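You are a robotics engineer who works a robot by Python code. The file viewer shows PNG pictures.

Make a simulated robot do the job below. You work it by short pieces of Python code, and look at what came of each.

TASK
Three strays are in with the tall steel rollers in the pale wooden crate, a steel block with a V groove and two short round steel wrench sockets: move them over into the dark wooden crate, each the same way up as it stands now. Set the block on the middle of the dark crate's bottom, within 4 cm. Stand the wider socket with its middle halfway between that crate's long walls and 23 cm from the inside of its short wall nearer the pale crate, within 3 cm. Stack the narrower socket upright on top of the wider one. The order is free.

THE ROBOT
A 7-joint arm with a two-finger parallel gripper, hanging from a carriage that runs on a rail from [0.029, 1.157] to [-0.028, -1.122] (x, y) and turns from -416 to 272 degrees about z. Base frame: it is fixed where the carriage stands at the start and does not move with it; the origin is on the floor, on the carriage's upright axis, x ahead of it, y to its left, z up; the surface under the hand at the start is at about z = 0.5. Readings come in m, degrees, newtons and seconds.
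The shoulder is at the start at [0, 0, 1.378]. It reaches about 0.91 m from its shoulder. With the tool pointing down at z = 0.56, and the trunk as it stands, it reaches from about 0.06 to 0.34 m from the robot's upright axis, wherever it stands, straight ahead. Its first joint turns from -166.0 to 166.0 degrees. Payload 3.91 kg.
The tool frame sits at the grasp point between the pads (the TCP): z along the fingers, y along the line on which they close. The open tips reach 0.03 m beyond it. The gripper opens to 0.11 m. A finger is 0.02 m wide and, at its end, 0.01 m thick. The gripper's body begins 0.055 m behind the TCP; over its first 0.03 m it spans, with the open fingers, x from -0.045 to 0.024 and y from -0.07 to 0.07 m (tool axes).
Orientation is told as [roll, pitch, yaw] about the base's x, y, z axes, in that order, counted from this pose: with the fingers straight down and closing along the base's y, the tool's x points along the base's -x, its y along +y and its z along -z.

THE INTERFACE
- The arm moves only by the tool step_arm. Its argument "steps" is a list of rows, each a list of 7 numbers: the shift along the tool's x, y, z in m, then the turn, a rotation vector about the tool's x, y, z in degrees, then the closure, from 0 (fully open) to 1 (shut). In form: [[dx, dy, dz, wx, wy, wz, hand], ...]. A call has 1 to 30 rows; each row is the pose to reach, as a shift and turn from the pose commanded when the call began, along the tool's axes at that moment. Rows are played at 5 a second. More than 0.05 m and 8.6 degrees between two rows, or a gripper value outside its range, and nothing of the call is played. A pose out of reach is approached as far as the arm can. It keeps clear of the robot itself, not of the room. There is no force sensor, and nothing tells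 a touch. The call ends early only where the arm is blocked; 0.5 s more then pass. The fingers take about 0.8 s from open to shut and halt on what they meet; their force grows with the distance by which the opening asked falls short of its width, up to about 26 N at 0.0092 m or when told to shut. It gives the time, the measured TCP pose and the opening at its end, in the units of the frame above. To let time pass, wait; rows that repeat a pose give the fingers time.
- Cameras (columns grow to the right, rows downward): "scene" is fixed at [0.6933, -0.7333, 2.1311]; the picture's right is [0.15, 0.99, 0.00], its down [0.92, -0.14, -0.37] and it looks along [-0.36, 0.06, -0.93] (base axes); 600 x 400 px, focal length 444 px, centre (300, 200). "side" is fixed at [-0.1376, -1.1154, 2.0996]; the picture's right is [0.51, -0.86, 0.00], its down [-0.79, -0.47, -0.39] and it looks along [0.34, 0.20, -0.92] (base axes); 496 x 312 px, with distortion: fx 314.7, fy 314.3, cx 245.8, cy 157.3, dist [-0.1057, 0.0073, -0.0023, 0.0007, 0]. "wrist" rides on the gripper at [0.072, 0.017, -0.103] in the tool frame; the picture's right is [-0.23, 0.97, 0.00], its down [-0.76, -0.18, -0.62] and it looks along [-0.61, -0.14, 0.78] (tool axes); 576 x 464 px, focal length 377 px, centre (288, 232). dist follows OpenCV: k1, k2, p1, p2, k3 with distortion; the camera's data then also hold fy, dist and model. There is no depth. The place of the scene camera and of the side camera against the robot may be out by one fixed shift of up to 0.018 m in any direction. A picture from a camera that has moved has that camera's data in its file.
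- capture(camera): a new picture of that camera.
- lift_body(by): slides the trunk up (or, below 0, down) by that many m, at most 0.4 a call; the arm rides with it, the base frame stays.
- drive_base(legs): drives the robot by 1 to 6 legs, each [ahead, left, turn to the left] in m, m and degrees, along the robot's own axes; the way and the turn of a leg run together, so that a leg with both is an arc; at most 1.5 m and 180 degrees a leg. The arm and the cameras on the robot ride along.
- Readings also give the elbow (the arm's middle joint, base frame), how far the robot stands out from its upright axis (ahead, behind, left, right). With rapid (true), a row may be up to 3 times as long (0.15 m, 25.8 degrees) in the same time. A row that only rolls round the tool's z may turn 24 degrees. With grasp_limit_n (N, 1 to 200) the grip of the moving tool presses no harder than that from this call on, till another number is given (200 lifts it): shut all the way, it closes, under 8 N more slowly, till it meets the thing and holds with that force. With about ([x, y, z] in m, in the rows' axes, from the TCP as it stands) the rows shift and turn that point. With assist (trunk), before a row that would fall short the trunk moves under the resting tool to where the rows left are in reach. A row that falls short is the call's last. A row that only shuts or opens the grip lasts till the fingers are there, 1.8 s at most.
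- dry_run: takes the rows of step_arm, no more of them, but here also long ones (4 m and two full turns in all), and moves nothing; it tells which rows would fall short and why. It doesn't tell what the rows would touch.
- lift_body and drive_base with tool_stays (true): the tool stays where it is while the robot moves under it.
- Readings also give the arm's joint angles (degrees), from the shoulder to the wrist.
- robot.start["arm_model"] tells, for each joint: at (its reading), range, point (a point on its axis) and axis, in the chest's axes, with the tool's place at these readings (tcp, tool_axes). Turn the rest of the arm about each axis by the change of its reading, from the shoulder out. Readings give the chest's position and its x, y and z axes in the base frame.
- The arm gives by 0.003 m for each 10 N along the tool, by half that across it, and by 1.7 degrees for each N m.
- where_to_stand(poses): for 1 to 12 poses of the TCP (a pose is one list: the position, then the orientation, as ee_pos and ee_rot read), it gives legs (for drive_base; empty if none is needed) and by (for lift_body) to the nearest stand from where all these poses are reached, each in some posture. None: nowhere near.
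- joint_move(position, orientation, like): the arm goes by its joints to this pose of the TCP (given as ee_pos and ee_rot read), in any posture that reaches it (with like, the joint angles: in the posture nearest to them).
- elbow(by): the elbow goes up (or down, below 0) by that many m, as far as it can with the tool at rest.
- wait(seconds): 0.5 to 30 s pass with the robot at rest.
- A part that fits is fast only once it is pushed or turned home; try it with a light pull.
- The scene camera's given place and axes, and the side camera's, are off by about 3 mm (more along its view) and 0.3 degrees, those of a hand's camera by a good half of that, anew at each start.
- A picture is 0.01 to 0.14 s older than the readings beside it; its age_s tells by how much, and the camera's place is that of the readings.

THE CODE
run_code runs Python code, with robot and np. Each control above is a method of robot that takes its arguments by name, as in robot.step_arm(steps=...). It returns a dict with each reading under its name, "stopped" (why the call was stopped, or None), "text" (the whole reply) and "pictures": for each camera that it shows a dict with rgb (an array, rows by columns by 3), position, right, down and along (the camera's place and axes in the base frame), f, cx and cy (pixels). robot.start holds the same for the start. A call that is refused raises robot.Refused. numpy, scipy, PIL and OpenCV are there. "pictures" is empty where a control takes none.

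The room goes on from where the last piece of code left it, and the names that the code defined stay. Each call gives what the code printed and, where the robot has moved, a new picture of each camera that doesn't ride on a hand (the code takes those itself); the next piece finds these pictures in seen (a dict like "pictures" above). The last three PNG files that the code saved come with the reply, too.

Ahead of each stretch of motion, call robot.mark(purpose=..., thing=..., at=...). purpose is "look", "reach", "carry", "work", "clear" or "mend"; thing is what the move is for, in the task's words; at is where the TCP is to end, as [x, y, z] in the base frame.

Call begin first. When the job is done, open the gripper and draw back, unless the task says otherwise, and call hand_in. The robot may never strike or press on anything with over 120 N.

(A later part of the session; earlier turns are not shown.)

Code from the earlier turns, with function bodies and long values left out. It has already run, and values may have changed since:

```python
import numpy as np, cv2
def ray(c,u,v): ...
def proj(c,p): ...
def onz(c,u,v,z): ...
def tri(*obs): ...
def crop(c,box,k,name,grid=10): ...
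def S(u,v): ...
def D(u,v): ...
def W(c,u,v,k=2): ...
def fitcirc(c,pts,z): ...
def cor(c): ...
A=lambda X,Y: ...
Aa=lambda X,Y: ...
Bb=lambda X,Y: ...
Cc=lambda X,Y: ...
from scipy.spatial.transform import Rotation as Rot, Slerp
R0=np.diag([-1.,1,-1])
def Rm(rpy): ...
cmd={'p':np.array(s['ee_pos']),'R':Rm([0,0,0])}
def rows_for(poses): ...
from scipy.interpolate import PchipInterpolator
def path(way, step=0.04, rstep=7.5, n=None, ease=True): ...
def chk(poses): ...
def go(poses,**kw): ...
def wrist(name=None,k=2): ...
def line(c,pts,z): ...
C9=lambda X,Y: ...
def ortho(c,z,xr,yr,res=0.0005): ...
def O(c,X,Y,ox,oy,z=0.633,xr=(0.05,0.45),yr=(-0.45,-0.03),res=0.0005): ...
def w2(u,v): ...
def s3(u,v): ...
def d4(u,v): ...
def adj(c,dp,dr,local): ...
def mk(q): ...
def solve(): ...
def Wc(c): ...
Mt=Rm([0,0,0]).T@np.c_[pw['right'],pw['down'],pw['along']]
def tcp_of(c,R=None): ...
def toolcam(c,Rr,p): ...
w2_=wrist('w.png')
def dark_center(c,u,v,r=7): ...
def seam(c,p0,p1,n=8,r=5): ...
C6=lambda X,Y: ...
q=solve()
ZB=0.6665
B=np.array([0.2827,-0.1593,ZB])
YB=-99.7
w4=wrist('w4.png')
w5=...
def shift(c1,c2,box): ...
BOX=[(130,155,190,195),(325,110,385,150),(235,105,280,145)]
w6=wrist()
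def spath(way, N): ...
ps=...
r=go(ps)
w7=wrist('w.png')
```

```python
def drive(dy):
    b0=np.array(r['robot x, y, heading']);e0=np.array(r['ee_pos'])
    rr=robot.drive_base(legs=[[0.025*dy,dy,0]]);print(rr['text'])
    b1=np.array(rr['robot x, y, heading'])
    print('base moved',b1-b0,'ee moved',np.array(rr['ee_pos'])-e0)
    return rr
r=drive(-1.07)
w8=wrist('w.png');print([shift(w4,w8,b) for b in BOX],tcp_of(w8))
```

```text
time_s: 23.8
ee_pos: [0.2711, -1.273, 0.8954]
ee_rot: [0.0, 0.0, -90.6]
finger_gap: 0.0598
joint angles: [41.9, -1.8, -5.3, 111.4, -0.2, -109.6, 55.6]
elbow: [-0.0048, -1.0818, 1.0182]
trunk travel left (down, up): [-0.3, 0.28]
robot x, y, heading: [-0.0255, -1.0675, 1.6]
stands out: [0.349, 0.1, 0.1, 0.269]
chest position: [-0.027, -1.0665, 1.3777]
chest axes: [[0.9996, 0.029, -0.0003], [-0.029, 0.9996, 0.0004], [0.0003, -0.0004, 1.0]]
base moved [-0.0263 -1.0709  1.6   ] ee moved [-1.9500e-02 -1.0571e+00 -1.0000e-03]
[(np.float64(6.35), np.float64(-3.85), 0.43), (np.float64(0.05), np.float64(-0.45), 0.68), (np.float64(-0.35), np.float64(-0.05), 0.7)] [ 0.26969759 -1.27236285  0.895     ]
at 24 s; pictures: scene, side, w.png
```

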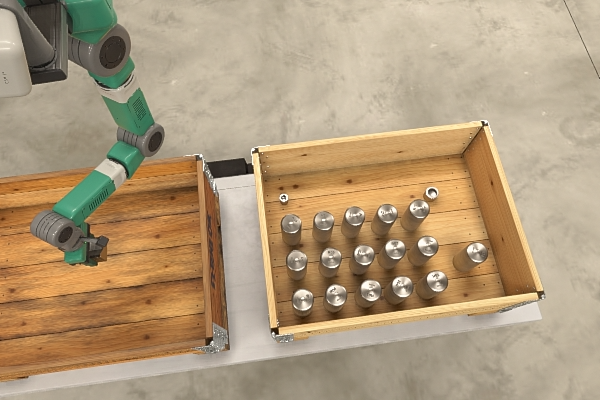

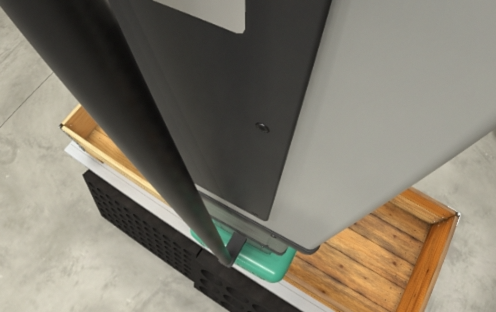

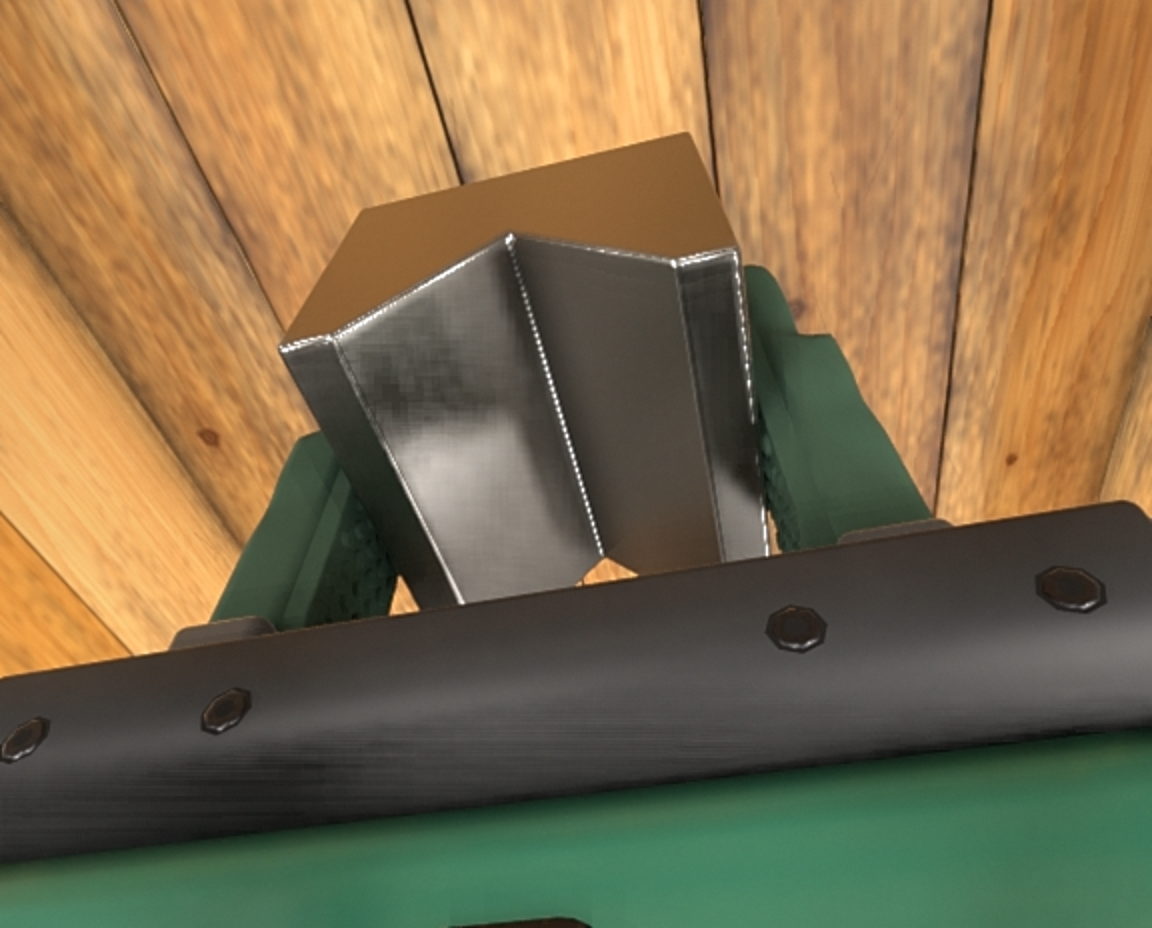

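```python
def chestT(rr):
    ax=np.array(rr['chest axes']);h=np.arctan2(ax[0][1],ax[0][0]);return np.array(rr['chest position']),h
def rebase(c0,h0,c1,h1):
    Rz=Rot.from_euler('z',h1-h0).as_matrix();d=np.r_[(c1-c0)[:2],0]
    cmd['p']=c0+d+Rz@(cmd['p']-c0);cmd['R']=Rz@cmd['R']
def yaw(): return Rot.from_matrix(cmd['R']@R0.T).as_euler('xyz',degrees=True)
rebase(np.array([0,0,1.3777]),0,*chestT(r));print(cmd['p'],yaw(),tcp_of(w8))
def seamx(c,segs,y,z=0.632):
    a=Wc(c);out=[]
    for sg in segs:
        Q=np.array([onz(a,*uv,z) for uv in seam(c,*sg,6)]);out.append(np.polyval(np.polyfit(Q[:,1],Q[:,0],1),y))
    return np.round(out,4),np.diff(out).round(4)
print('dark',seamx(w8,[((131,10),(285,320)),((411,8),(460,175)),((700,8),(715,180)),((989,10),(937,500))],-1.3))
print('pale',seamx(w7,[((127,10),(290,335)),((418,8),(467,170)),((709,8),(722,140)),((1000,5),(997,50))],-0.22))
print('knots',[onz(Wc(w8),*w2(*p),0.632).round(4) for p in [(208,437),(1011,459),(795,307)]])
Cs=mk(q)
print([onz(Cs['sd'],*Cc(*p)[1:],0.632).round(4) for p in [(650,1060),(1080,727),(1076,888)]])
```

```text
[ 0.26911291 -1.27299975  0.897     ] [  0.           0.         -90.33822362] [ 0.27177527 -1.27289839  0.895     ]
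dark (array([0.0895, 0.2086, 0.3276, 0.4459]), array([0.1191, 0.119 , 0.1183]))
pale (array([0.1135, 0.2335, 0.353 , 0.472 ]), array([0.12  , 0.1195, 0.119 ]))
knots [array([ 0.0098, -1.4105,  0.632 ]), array([ 0.4825, -1.5403,  0.632 ]), array([ 0.3594, -1.4056,  0.632 ])]
[array([ 0.0121, -1.4147,  0.632 ]), array([ 0.4017, -1.6055,  0.632 ]), array([ 0.2844, -1.6491,  0.632 ])]
at 24 s; pictures: none, as the robot has not moved
```

```python
Y=yaw()[2]
T=np.array([0.269,-1.356,0.666])
ps=spath([(cmd['p'],[0,0,Y],1),([0.269,-1.325,0.85],[0,0,-91],1),([0.269,-1.353,0.77],[0,0,-91.4],1),([0.269,-1.356,0.71],[0,0,-91.4],1),(T+[0,0,0.005],[0,0,-91.4],1)],14)
ps+=[(T+[0,0,0.002],ps[-1][1],1),(T,ps[-1][1],1)]
print(chk(ps));d=robot.dry_run(steps=rows_for(ps))['text'];print(d)
if 'every row' in d:
    r=go(ps)
    w9=wrist('w.png');print([shift(w4,w9,b) for b in BOX],tcp_of(w9))
```

```text
(16, np.float64(0.025), np.float64(0.21))
every row is in reach
time_s: 27.2
ee_pos: [0.2705, -1.3568, 0.666]
ee_rot: [0.0, -0.3, -91.6]
finger_gap: 0.0598
joint angles: [45.1, 12.1, 0.9, 55.5, -0.4, -67.4, 47.4]
elbow: [0.0528, -1.1458, 1.0367]
joints allow a turn about the tool's z of: [130.0, -220.0]
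trunk travel left (down, up): [-0.3, 0.28]
robot x, y, heading: [-0.0256, -1.0677, 1.6]
stands out: [0.346, 0.101, 0.101, 0.351]
chest position: [-0.0271, -1.0668, 1.3777]
chest axes: [[0.9996, 0.029, -0.0004], [-0.029, 0.9996, 0.0004], [0.0004, -0.0004, 1.0]]
err [ 0.0015 -0.0008  0.    ]
[(np.float64(6.35), np.float64(-3.75), 0.46), (np.float64(0.15), np.float64(-0.25), 0.73), (np.float64(-0.55), np.float64(0.05), 0.75)] [ 0.27074596 -1.35486316  0.6653    ]
at 27 s; pictures: scene, side, w.png
```

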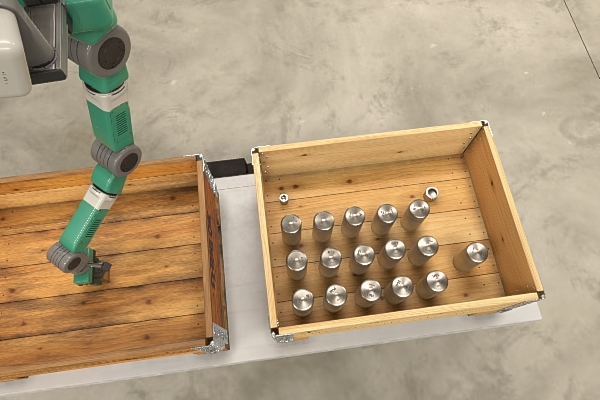

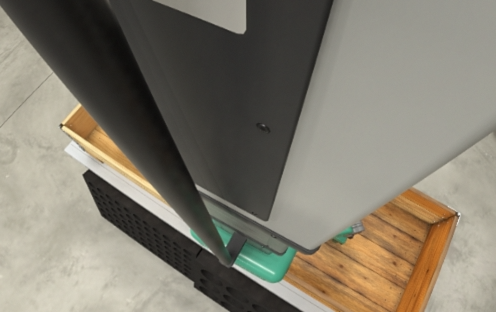

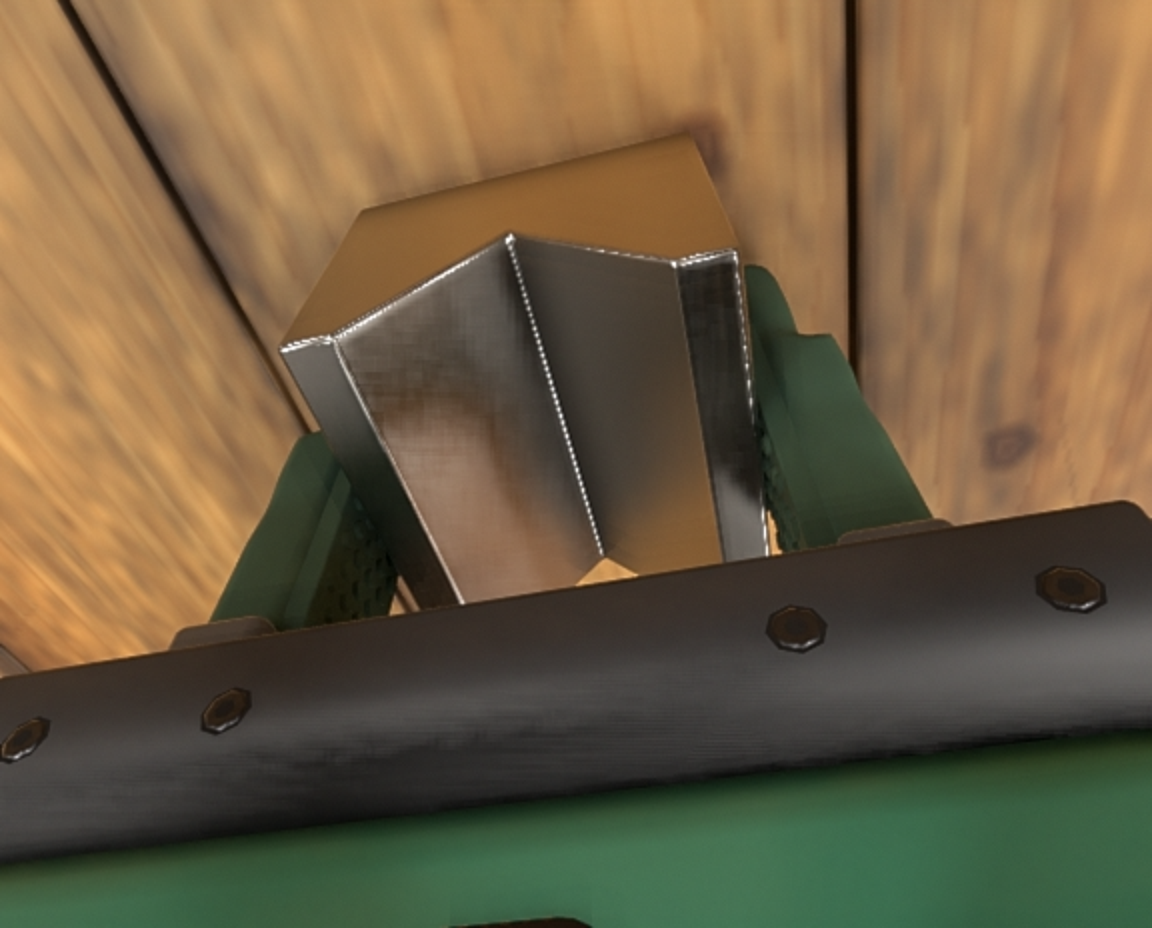

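```python
sx=seamx(w9,[((72,8),(305,420)),((851,8),(853,345))],-1.35);print(sx)
hcam=(Wc(w9)['position'][2]-0.632)*0.1193/sx[1][0];print('cam above floor',hcam,'at grasp',0.1354*0.1193/0.1195)
if hcam<0.1375:
    robot.mark(purpose='clear',thing='steel block with a V groove',at=[0.21,-1.03,0.887])
    p0=cmd['p'].copy()
    ps=[(p0,cmd['R'],0.25)]+path([(p0,[0,0,-91.4],0.25),(p0+[0,0.002,0.06],[0,0,-91.4],0.25),([0.258,-1.27,0.82],[0,0,-91.4],0.27),([0.235,-1.13,0.878],[0,0,-91.4],0.3),([0.21,-1.03,0.887],[0,0,-91.4],0.3)],step=0.042)
    print(chk(ps));d=robot.dry_run(steps=rows_for(ps))['text'];print(d)
    if 'every row' in d:
        r=go(ps);w10=wrist('w.png');print(tcp_of(w10))
```

```text
(array([0.2082, 0.3269]), array([0.1188]))
cam above floor 0.13673854474184316 at grasp 0.13517338912133892
(14, np.float64(0.0421), 0)
every row is in reach
time_s: 31.4
ee_pos: [0.2125, -1.0295, 0.8844]
ee_rot: [0.0, 0.1, -91.7]
finger_gap: 0.0772
joint angles: [29.7, -25.8, -25.9, 127.6, -11.2, -103.8, 84.5]
elbow: [-0.1298, -0.9931, 1.0408]
joints allow a turn about the tool's z of: [140.0, -340.0]
trunk travel left (down, up): [-0.3, 0.28]
robot x, y, heading: [-0.0255, -1.0677, 1.6]
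stands out: [0.305, 0.166, 0.137, 0.099]
chest position: [-0.0268, -1.067, 1.3777]
chest axes: [[0.9996, 0.029, -0.0001], [-0.029, 0.9996, 0.0001], [0.0001, -0.0001, 1.0]]
err [ 0.0025  0.0005 -0.0026]
[ 0.21194596 -1.02906316  0.8851    ]
at 31 s; pictures: scene, side, w.png
```

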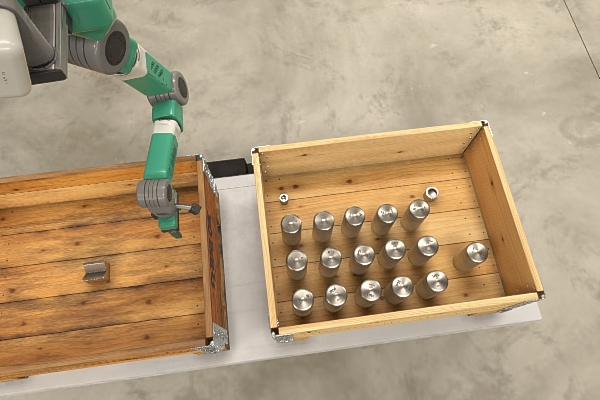

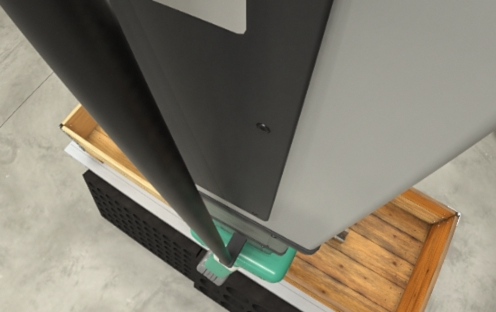

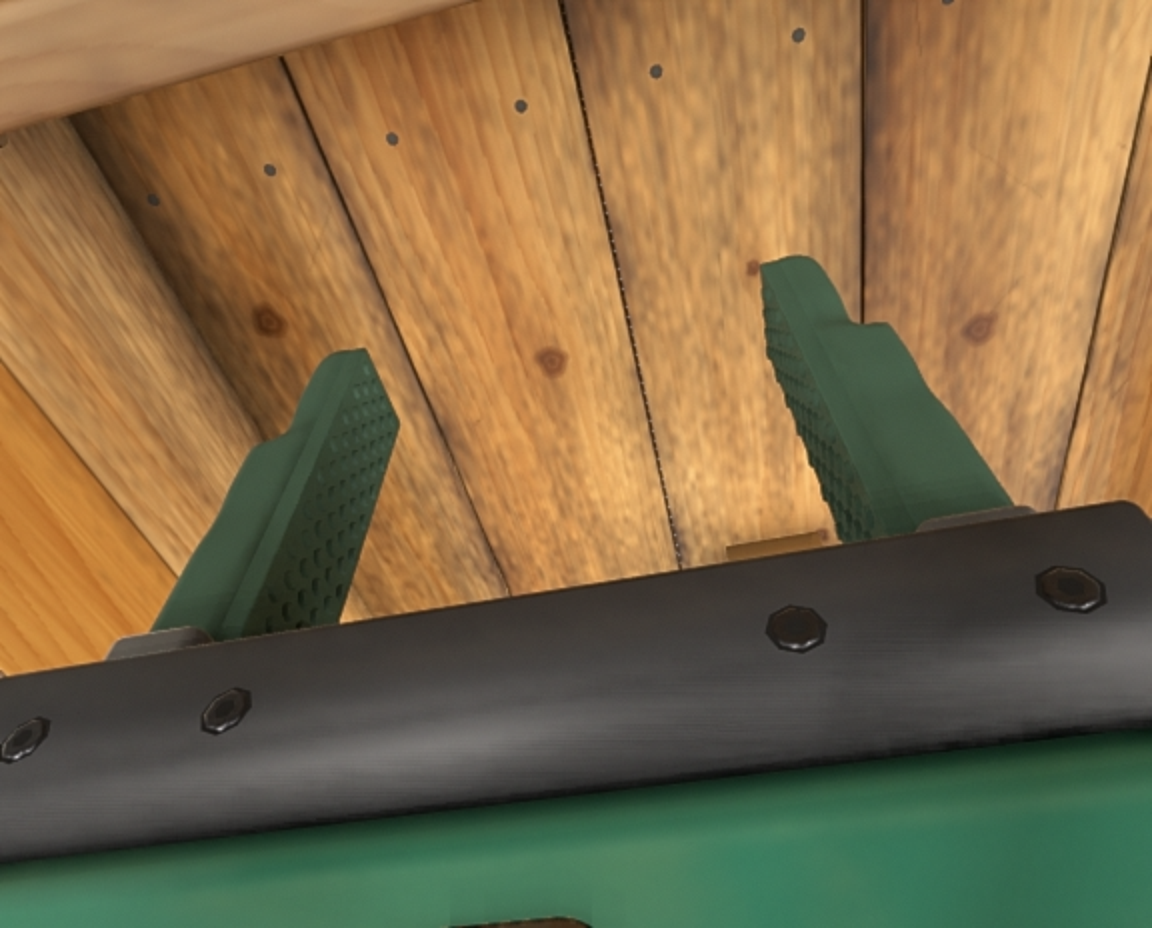

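```python
a=Wc(w10)
print('rim inner',[onz(a,*w2(*p),0.828).round(4) for p in [(0,133),(200,77),(470,2)]])
print('long wall foot',[onz(a,*w2(*p),0.632).round(4) for p in [(72,120),(255,440)]])
print('knots',[onz(a,*w2(*p),0.632).round(4) for p in [(268,321),(980,328)]])
def drive(dy):
    global r
    c0,h0=chestT(r)
    v=Rot.from_euler('z',-h0).as_matrix()@np.array([0.025*dy,dy,0])
    r=robot.drive_base(legs=[[float(v[0]),float(v[1]),0]]);print(r['text'])
    rebase(c0,h0,*chestT(r));print('cmd',cmd['p'].round(4),yaw().round(2))
robot.mark(purpose='reach',thing='wider socket',at=[0.169,-0.173,0.668])
drive(0.83)
w11=wrist('w.png');print(tcp_of(w11))
```

```text
rim inner [array([ 0.1099, -0.968 ,  0.828 ]), array([ 0.1544, -0.969 ,  0.828 ]), array([ 0.2089, -0.9704,  0.828 ])]
long wall foot [array([-0.0059, -0.9859,  0.632 ]), array([-0.0172, -1.1653,  0.632 ])]
knots [array([ 0.0289, -1.097 ,  0.632 ]), array([ 0.3904, -1.1949,  0.632 ])]
time_s: 35.9
ee_pos: [0.2331, -0.1959, 0.8837]
ee_rot: [0.1, -0.1, -91.1]
finger_gap: 0.0772
joint angles: [29.7, -25.8, -25.9, 127.6, -11.3, -103.8, 84.5]
elbow: [-0.1102, -0.1591, 1.042]
trunk travel left (down, up): [-0.3, 0.28]
robot x, y, heading: [-0.01, -0.2356, 2.2]
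stands out: [0.305, 0.166, 0.137, 0.099]
chest position: [-0.0059, -0.2356, 1.3767]
chest axes: [[0.9993, 0.0381, 0.0], [-0.0381, 0.9993, -0.0001], [0.0, 0.0001, 1.0]]
cmd [ 0.2306 -0.1964  0.887 ] [  0.     0.   -90.88]
[ 0.23369829 -0.19463094  0.8841    ]
at 36 s; pictures: scene, side, w.png
```

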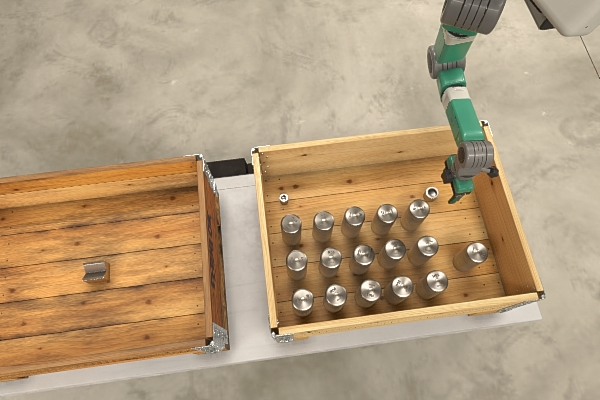

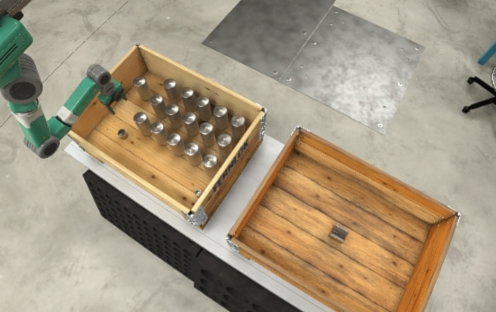

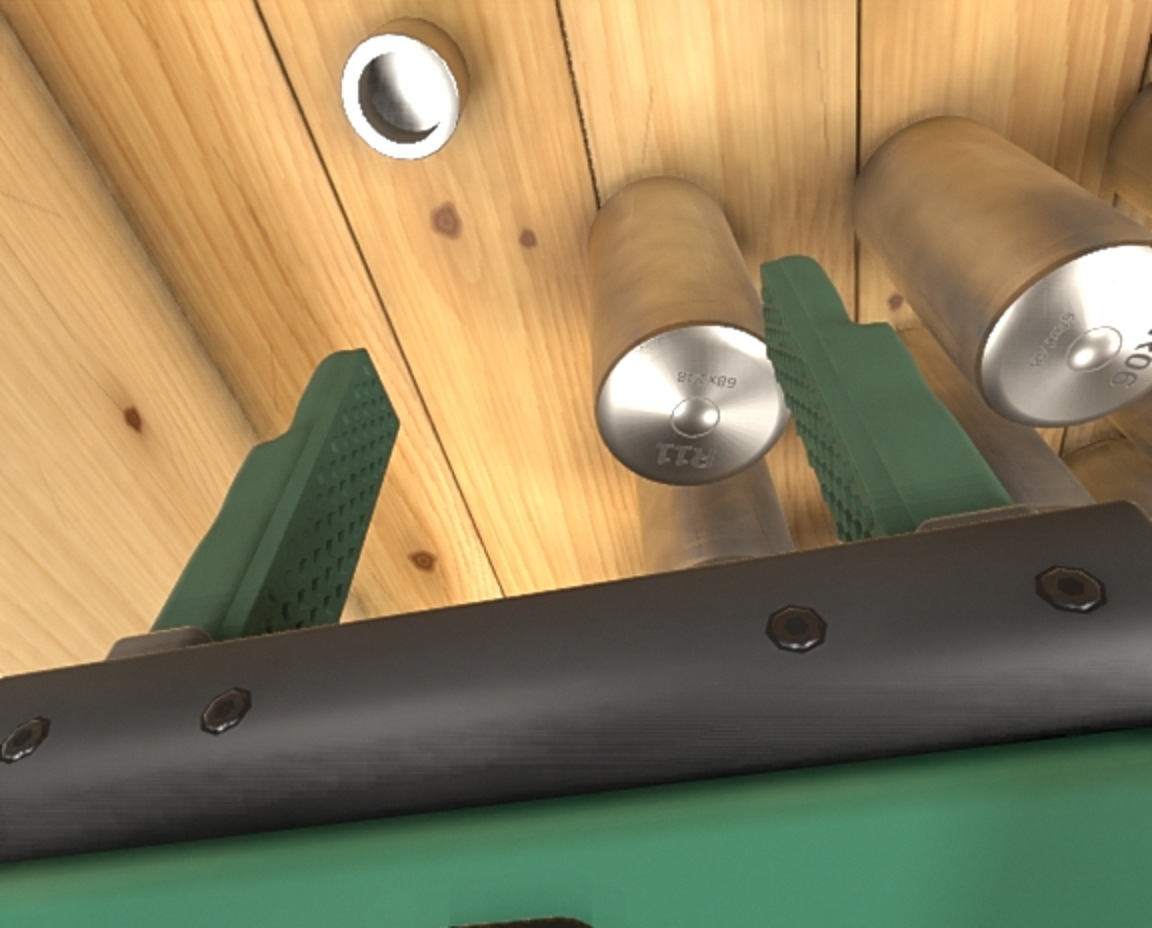

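```python
a=Wc(w11)
o11=[(341,92),(355,50),(395,33),(440,50),(461,100),(448,142),(408,160),(360,138)]
fc=fitcirc(a,[w2(*p) for p in o11],0.669);print(fc)
print('knots',[onz(a,*w2(*p),0.632).round(4) for p in [(446,220),(528,238)]])
cmd['p']=0.35*cmd['p']+0.65*(tcp_of(w11)+np.array(r['ee_pos']))/2;print(cmd['p'])
Y=yaw()[2];ZW=0.671
Wp=np.array([*fc[0][:2],ZW])
ps=path([(cmd['p'],[0,0,Y],0.3),(Wp+[0.02,-0.005,0.165],[0,0,Y],0.3),(Wp+[0.001,0,0.08],[0,0,Y],0.3),(Wp,[0,0,Y],0.3)],step=0.036)
ps+=[(ps[-1][0],ps[-1][1],1.0)]*2
print(chk(ps));d=robot.dry_run(steps=rows_for(ps))['text'];print(d)
if 'every row' in d and np.linalg.norm(Wp[:2]-[0.169,-0.173])<0.006:
    r=go(ps);w12=wrist('w.png');print(tcp_of(w12))
```

```text
(array([ 0.1707, -0.1739,  0.0231]), np.float64(0.0008))
knots [array([ 0.1613, -0.2349,  0.632 ]), array([ 0.1968, -0.2529,  0.632 ])]
[ 0.2324031 -0.1956785  0.884985 ]
(11, np.float64(0.0322), np.float64(0.0))
every row is in reach
time_s: 38.9
ee_pos: [0.1715, -0.1712, 0.6689]
ee_rot: [0.1, -0.1, -91.1]
finger_gap: 0.0452
joint angles: [28.8, -29.1, -20.8, 92.8, -10.9, -65.6, 87.4]
elbow: [-0.1288, -0.1585, 1.0505]
joints allow a turn about the tool's z of: [240.0, -360.0]
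trunk travel left (down, up): [-0.3, 0.28]
robot x, y, heading: [-0.0101, -0.2354, 2.2]
stands out: [0.305, 0.191, 0.156, 0.099]
chest position: [-0.006, -0.2353, 1.3768]
chest axes: [[0.9993, 0.0381, 0.0], [-0.0381, 0.9993, 0.0], [0.0, 0.0, 1.0]]
err [ 0.0008  0.0027 -0.0021]
[ 0.17089829 -0.16983094  0.6693    ]
at 39 s; pictures: scene, side, w.png
```

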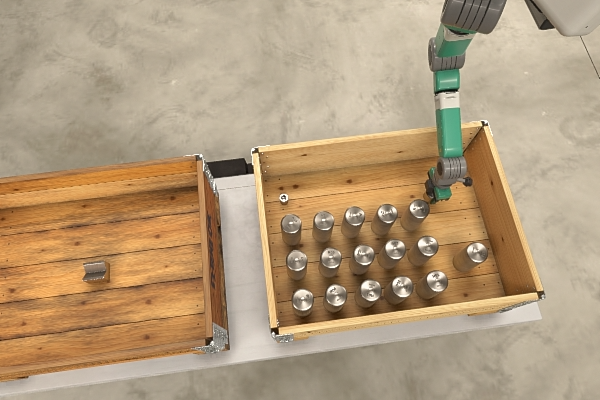

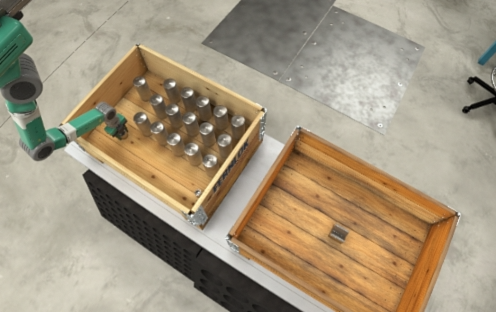

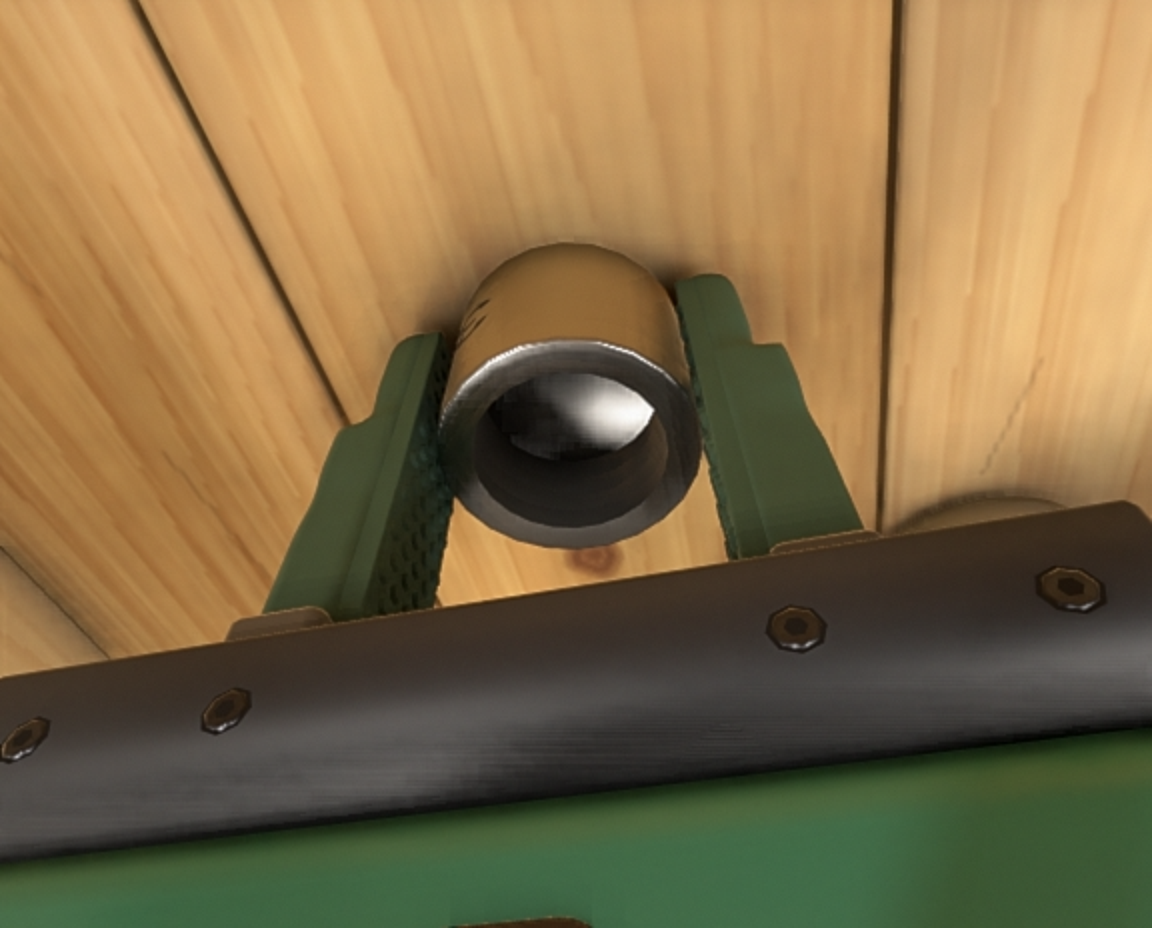

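```python
def intool(c):  # camera in tool frame (fixed mount, corrected)
    d=dict(c);d['position']=np.array([0.072,0.017,-0.103]);d['right'],d['down'],d['along']=Mt.T;return Wc(d)
tc=intool(w12)
crop(w12,(200,110,370,290),6,'a.png')
o12=[(440,430),(470,377),(520,347),(575,339),(640,355),(690,405),(701,445),(680,503),(630,538),(570,548),(510,536),(458,497)]
i12=[(474,445),(495,400),(540,374),(575,371),(625,385),(660,420),(667,455),(645,500),(600,524),(565,527),(515,514),(483,483)]
b12=[(480,285),(520,255),(570,242),(620,252),(665,285)]
for z in (-0.004,-0.002,0,0.002): print(z,fitcirc(tc,[w2(*p) for p in o12],z),fitcirc(tc,[w2(*p) for p in i12],z))
for z in (0.035,0.037,0.039): print(z,fitcirc(tc,[w2(*p) for p in b12],z))
robot.mark(purpose='carry',thing='wider socket',at=[0.271,-1.203,ZW])
p0=cmd['p'].copy()
ps=spath([(p0,[0,0,Y],1),(p0+[0,0,0.11],[0,0,Y],1),(p0+[0.008,-0.012,0.18],[0,0,Y],1),([0.205,-0.235,0.897],[0,0,Y],1)],12)
print(chk(ps));d=robot.dry_run(steps=rows_for(ps))['text'];print(d)
if 'every row' in d:
    r=go(ps);w13=wrist('w.png');print(tcp_of(w13))
```

```text
-0.004 (array([-0.001 ,  0.0007,  0.0216]), np.float64(0.0003)) (array([-0.0011,  0.0007,  0.0162]), np.float64(0.0002))
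-0.002 (array([-0.0025,  0.0004,  0.0221]), np.float64(0.0003)) (array([-0.0026,  0.0003,  0.0165]), np.float64(0.0002))
0 (array([-0.004 , -0.    ,  0.0225]), np.float64(0.0003)) (array([-0.0041, -0.    ,  0.0168]), np.float64(0.0002))
0.002 (array([-0.0055, -0.0004,  0.0229]), np.float64(0.0003)) (array([-0.0056, -0.0004,  0.0172]), np.float64(0.0003))
0.035 (array([-0.0037,  0.0004,  0.0234]), np.float64(0.0002))
0.037 (array([-0.0049,  0.0001,  0.0237]), np.float64(0.0002))
0.039 (array([-0.006 , -0.0002,  0.0241]), np.float64(0.0002))
(12, np.float64(0.0296), 0)
every row is in reach
time_s: 41.7
ee_pos: [0.2047, -0.2353, 0.8971]
ee_rot: [0.0, 0.0, -91.1]
finger_gap: 0.0452
joint angles: [30.2, -29.6, -18.2, 133.3, -9.1, -104.8, 76.8]
elbow: [-0.1302, -0.1564, 1.0487]
joints allow a turn about the tool's z of: [150.0, -330.0]
trunk travel left (down, up): [-0.3, 0.28]
robot x, y, heading: [-0.01, -0.2354, 2.2]
stands out: [0.305, 0.191, 0.146, 0.099]
chest position: [-0.0059, -0.2353, 1.3767]
chest axes: [[0.9993, 0.0381, 0.0], [-0.0381, 0.9993, -0.0001], [0.0, 0.0001, 1.0]]
err [-0.0003 -0.0003  0.0001]
[ 0.20619829 -0.23413094  0.8964    ]
at 42 s; pictures: scene, side, a.png, w.png
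```

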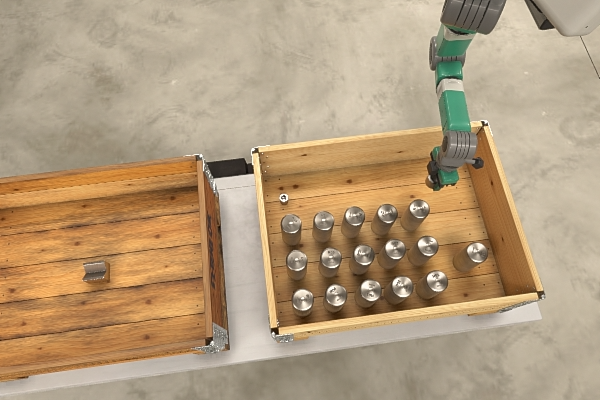

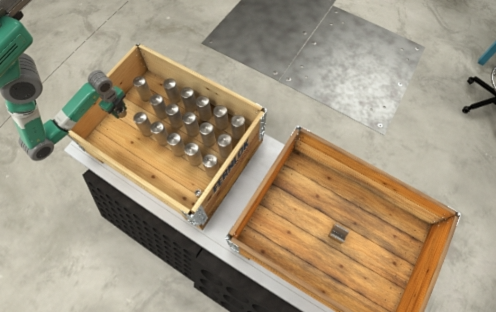

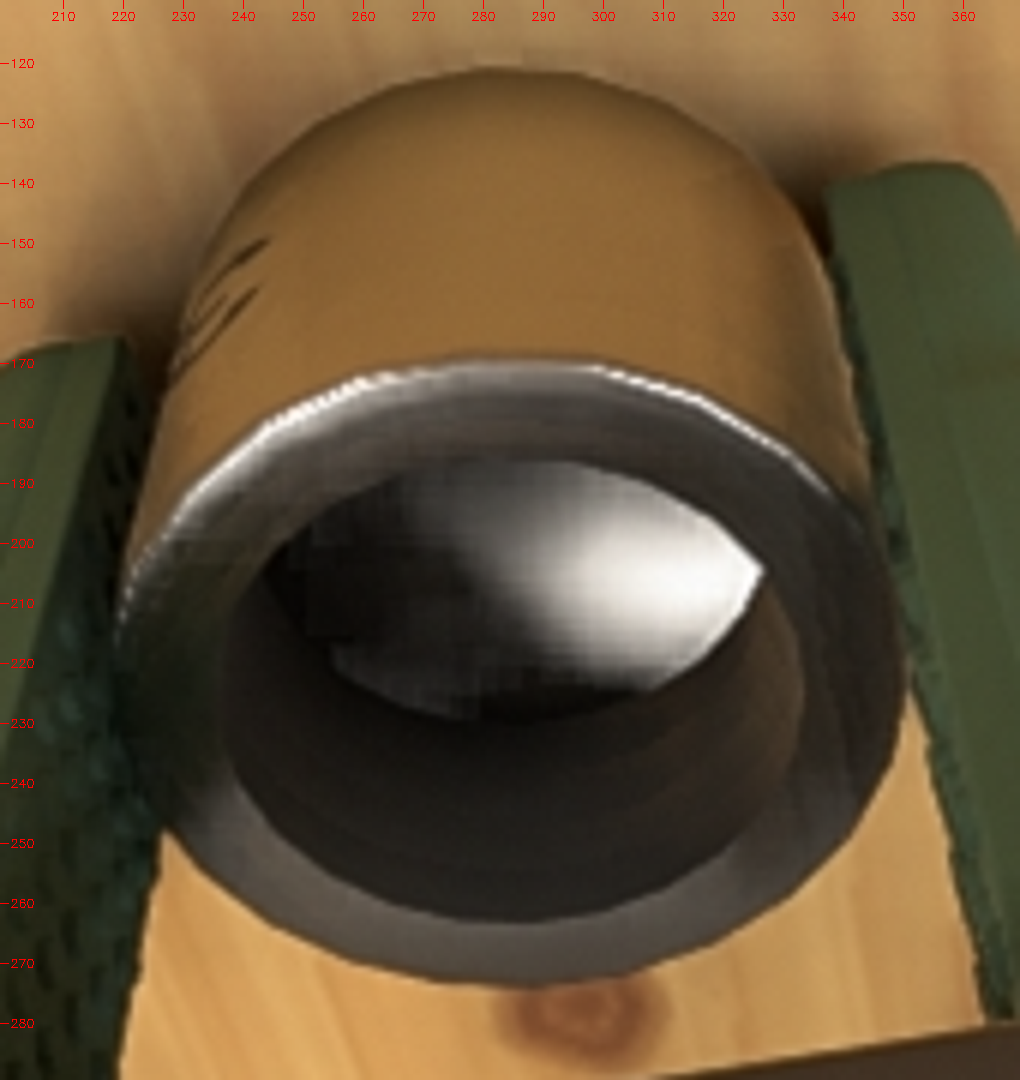

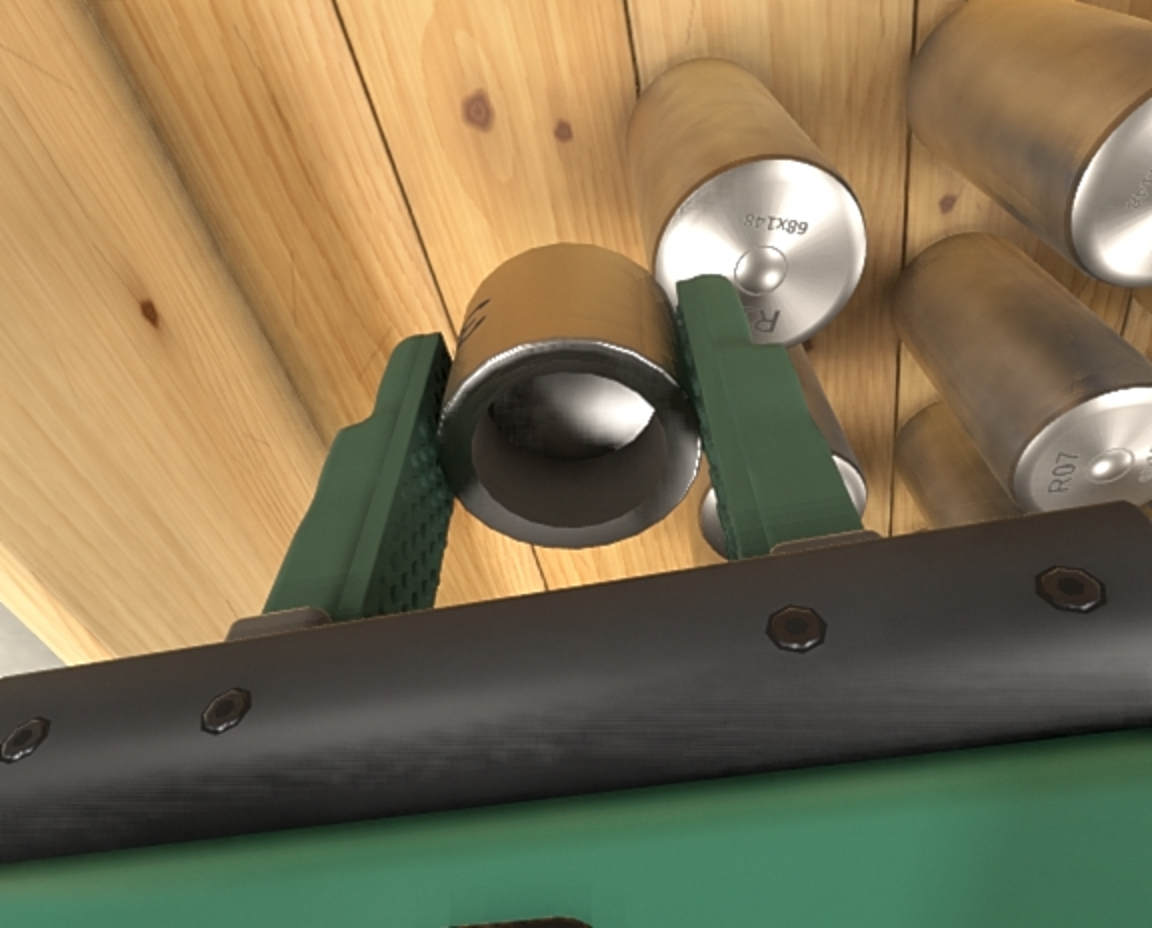

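```python
drive(-0.73)
w14=wrist('w14.png');print(tcp_of(w14))
Y=yaw()[2]
print('cmd-meas',cmd['p']-(tcp_of(w14)+np.array(r['ee_pos']))/2)
TW=np.array([0.2705,-1.2030+0.004,0.670])
p0=cmd['p'].copy()
ps=spath([(p0,[0,0,Y],1),([0.215,-1.05,0.889],[0,0,-91.4],1),([0.252,-1.15,0.83],[0,0,-91.4],1),(TW+[-0.001,0.004,0.08],[0,0,-91.4],1),(TW+[0,0,0.004],[0,0,-91.4],1)],15)
ps+=[(TW,ps[-1][1],1)]
print(chk(ps),[p.round(3).tolist() for p,_,_ in ps]);d=robot.dry_run(steps=rows_for(ps))['text'];print(d)
```

```text
time_s: 45.9
ee_pos: [0.1864, -0.9669, 0.8982]
ee_rot: [0.1, -0.1, -91.1]
finger_gap: 0.0452
joint angles: [30.1, -29.5, -18.3, 133.3, -9.2, -104.8, 76.9]
elbow: [-0.1449, -0.889, 1.0531]
trunk travel left (down, up): [-0.3, 0.28]
robot x, y, heading: [-0.0266, -0.9674, 2.1]
stands out: [0.304, 0.191, 0.146, 0.099]
chest position: [-0.0249, -0.967, 1.3777]
chest axes: [[0.9993, 0.0381, -0.0002], [-0.0381, 0.9993, 0.0], [0.0002, 0.0, 1.0]]
cmd [ 0.186  -0.9667  0.897 ] [  0.     0.   -90.88]
[ 0.18709829 -0.96633094  0.897     ]
cmd-meas [-7.49145825e-04 -8.45286005e-05 -6.00000000e-04]
(16, np.float64(0.0359), np.float64(0.18)) [[0.188, -0.971, 0.897], [0.192, -0.985, 0.897], [0.2, -1.007, 0.895], [0.21, -1.035, 0.891], [0.221, -1.065, 0.885], [0.232, -1.095, 0.872], [0.242, -1.124, 0.853], [0.251, -1.148, 0.832], [0.259, -1.169, 0.808], [0.266, -1.187, 0.778], [0.27, -1.195, 0.746], [0.27, -1.198, 0.717], [0.27, -1.199, 0.694], [0.27, -1.199, 0.679], [0.27, -1.199, 0.674], [0.27, -1.199, 0.67]]
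every row is in reach
at 46 s; pictures: scene, side, w14.png
```

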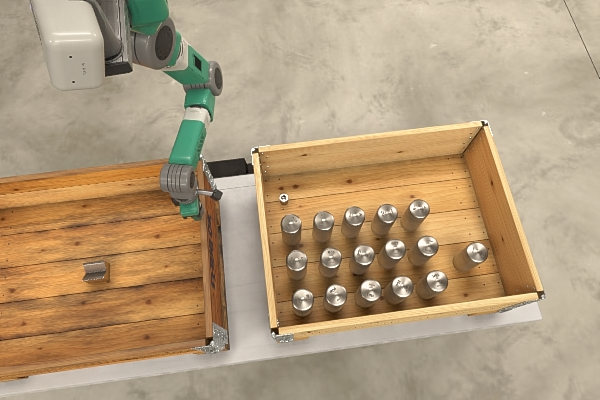

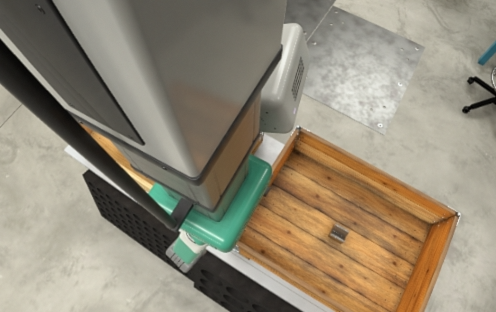

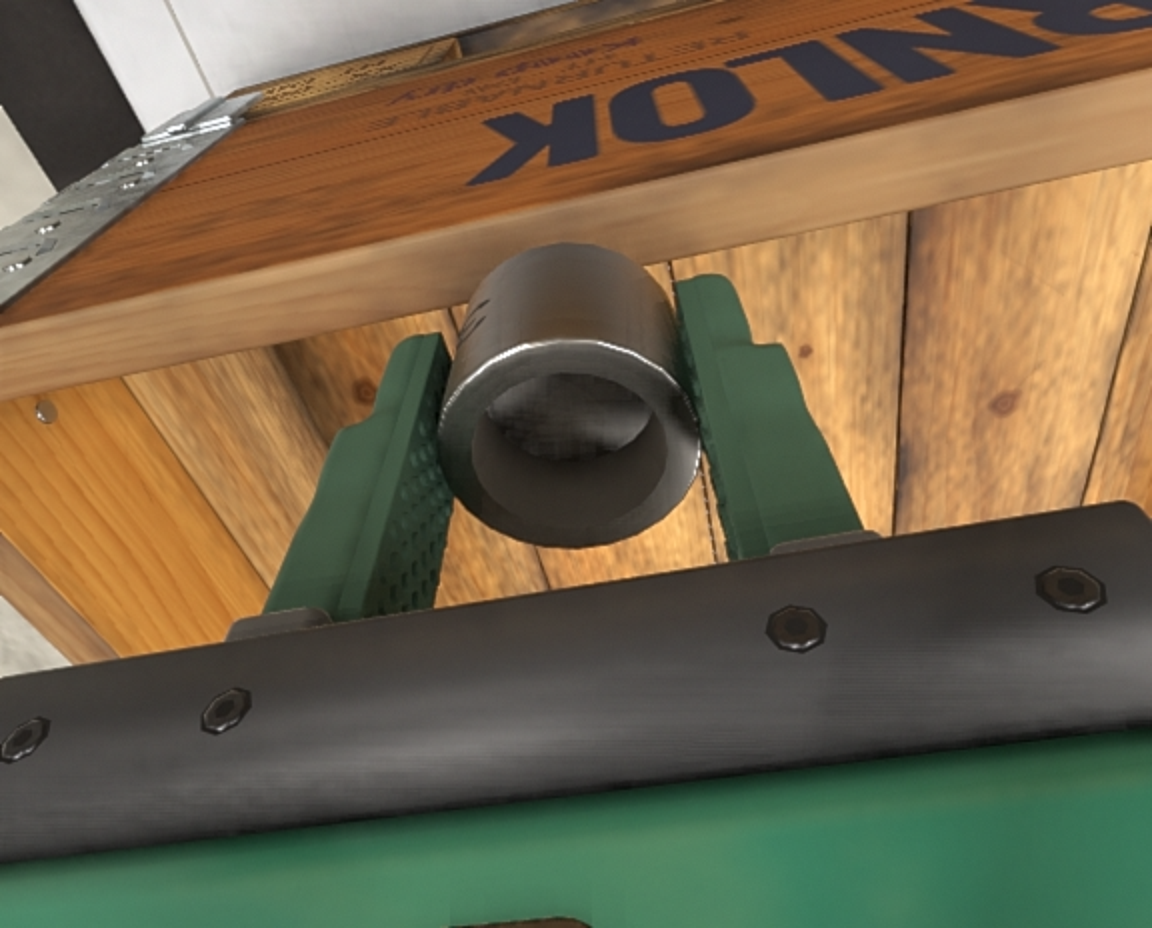

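```python
a=Wc(w14)
print('rim inner',[onz(a,*w2(*p),0.828).round(4) for p in [(0,401),(420,314),(900,212),(1150,160)]])
TW=np.array([0.2705,-1.1985,0.6690])
ps=spath([(p0,[0,0,Y],1),([0.215,-1.05,0.889],[0,0,-91.4],1),([0.252,-1.15,0.83],[0,0,-91.4],1),(TW+[-0.001,0.004,0.08],[0,0,-91.4],1),(TW+[0,0,0.004],[0,0,-91.4],1)],15)
ps+=[(TW,ps[-1][1],1)]
r=go(ps);w15=wrist('w.png');print(tcp_of(w15))
```

```text
rim inner [array([ 0.0265, -0.9657,  0.828 ]), array([ 0.1474, -0.9691,  0.828 ]), array([ 0.2639, -0.9718,  0.828 ]), array([ 0.3172, -0.9733,  0.828 ])]
time_s: 49.3
ee_pos: [0.271, -1.1982, 0.6688]
ee_rot: [0.1, 0.2, -91.7]
finger_gap: 0.0452
joint angles: [39.2, 4.3, 1.4, 66.0, 0.0, -70.3, 53.3]
elbow: [0.0273, -1.0051, 1.0269]
joints allow a turn about the tool's z of: [120.0, -220.0]
trunk travel left (down, up): [-0.3, 0.28]
robot x, y, heading: [-0.0267, -0.9678, 2.1]
stands out: [0.344, 0.1, 0.1, 0.298]
chest position: [-0.0248, -0.9674, 1.3778]
chest axes: [[0.9993, 0.0381, 0.0], [-0.0381, 0.9993, 0.0], [0.0, 0.0, 1.0]]
err [ 0.0005  0.0003 -0.0002]
[ 0.27124596 -1.19816316  0.67      ]
at 49 s; pictures: scene, side, w.png
```

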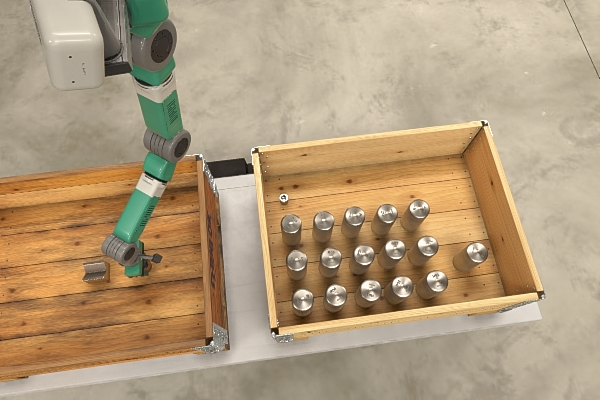

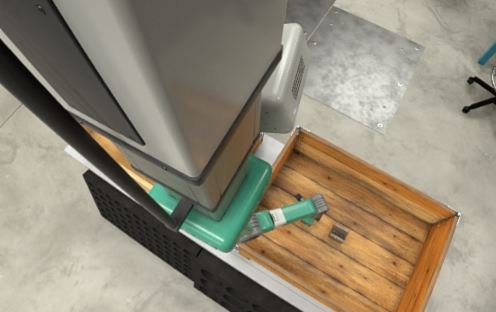

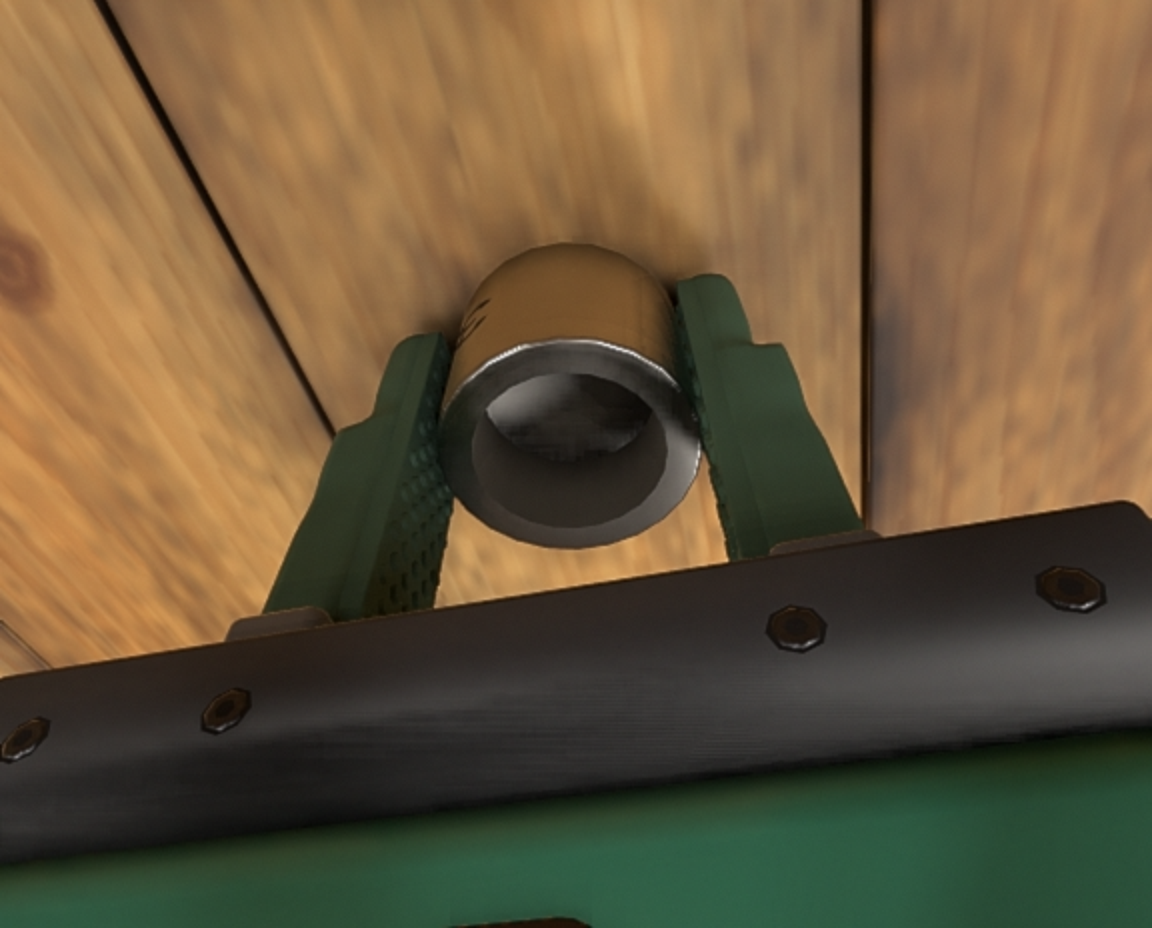

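```python
sx=seamx(w15,[((107,8),(328,425)),((868,8),(866,300))],-1.2);print(sx)
s12=seamx(w12,[((142,8),(341,412)),((898,8),(881,520))],-0.17);print(s12)
h15=(Wc(w15)['position'][2]-0.632)*0.1193/sx[1][0];h12=(Wc(w12)['position'][2]-0.632)*0.1193/s12[1][0];print(h15,h12)
if h15<h12+0.0025:
    robot.mark(purpose='clear',thing='wider socket',at=[0.235,-1.08,0.875])
    p0=cmd['p'].copy()
    ps=[(p0,cmd['R'],0.38)]+path([(p0,[0,0,-91.4],0.38),(p0+[0,0.001,0.055],[0,0,-91.4],0.38),([0.258,-1.16,0.815],[0,0,-91.4],0.4),([0.235,-1.08,0.875],[0,0,-91.4],0.42)],step=0.042)
    print(chk(ps));d=robot.dry_run(steps=rows_for(ps))['text'];print(d)
    if 'every row' in d:
        r=go(ps);w16=wrist('w.png');print(tcp_of(w16))
```

```text
(array([0.2119, 0.3316]), array([0.1197]))
(array([0.1163, 0.2353]), array([0.1191]))
0.1404061340779741 0.14041018181521783
(10, np.float64(0.0361), 0)
every row is in reach
time_s: 52.2
ee_pos: [0.2346, -1.0815, 0.8774]
ee_rot: [-0.1, -0.1, -91.7]
finger_gap: 0.0641
joint angles: [35.6, -15.6, -7.9, 121.2, -2.3, -105.7, 65.3]
elbow: [-0.0731, -0.9308, 1.0257]
joints allow a turn about the tool's z of: [170.0, -250.0]
trunk travel left (down, up): [-0.3, 0.28]
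robot x, y, heading: [-0.0267, -0.9678, 2.1]
stands out: [0.312, 0.123, 0.108, 0.176]
chest position: [-0.0249, -0.9674, 1.3774]
chest axes: [[0.9993, 0.0381, -0.0001], [-0.0381, 0.9993, 0.0], [0.0001, 0.0, 1.0]]
err [-0.0004 -0.0015  0.0024]
[ 0.23484596 -1.08036316  0.8763    ]
at 52 s; pictures: scene, side, w.png
```

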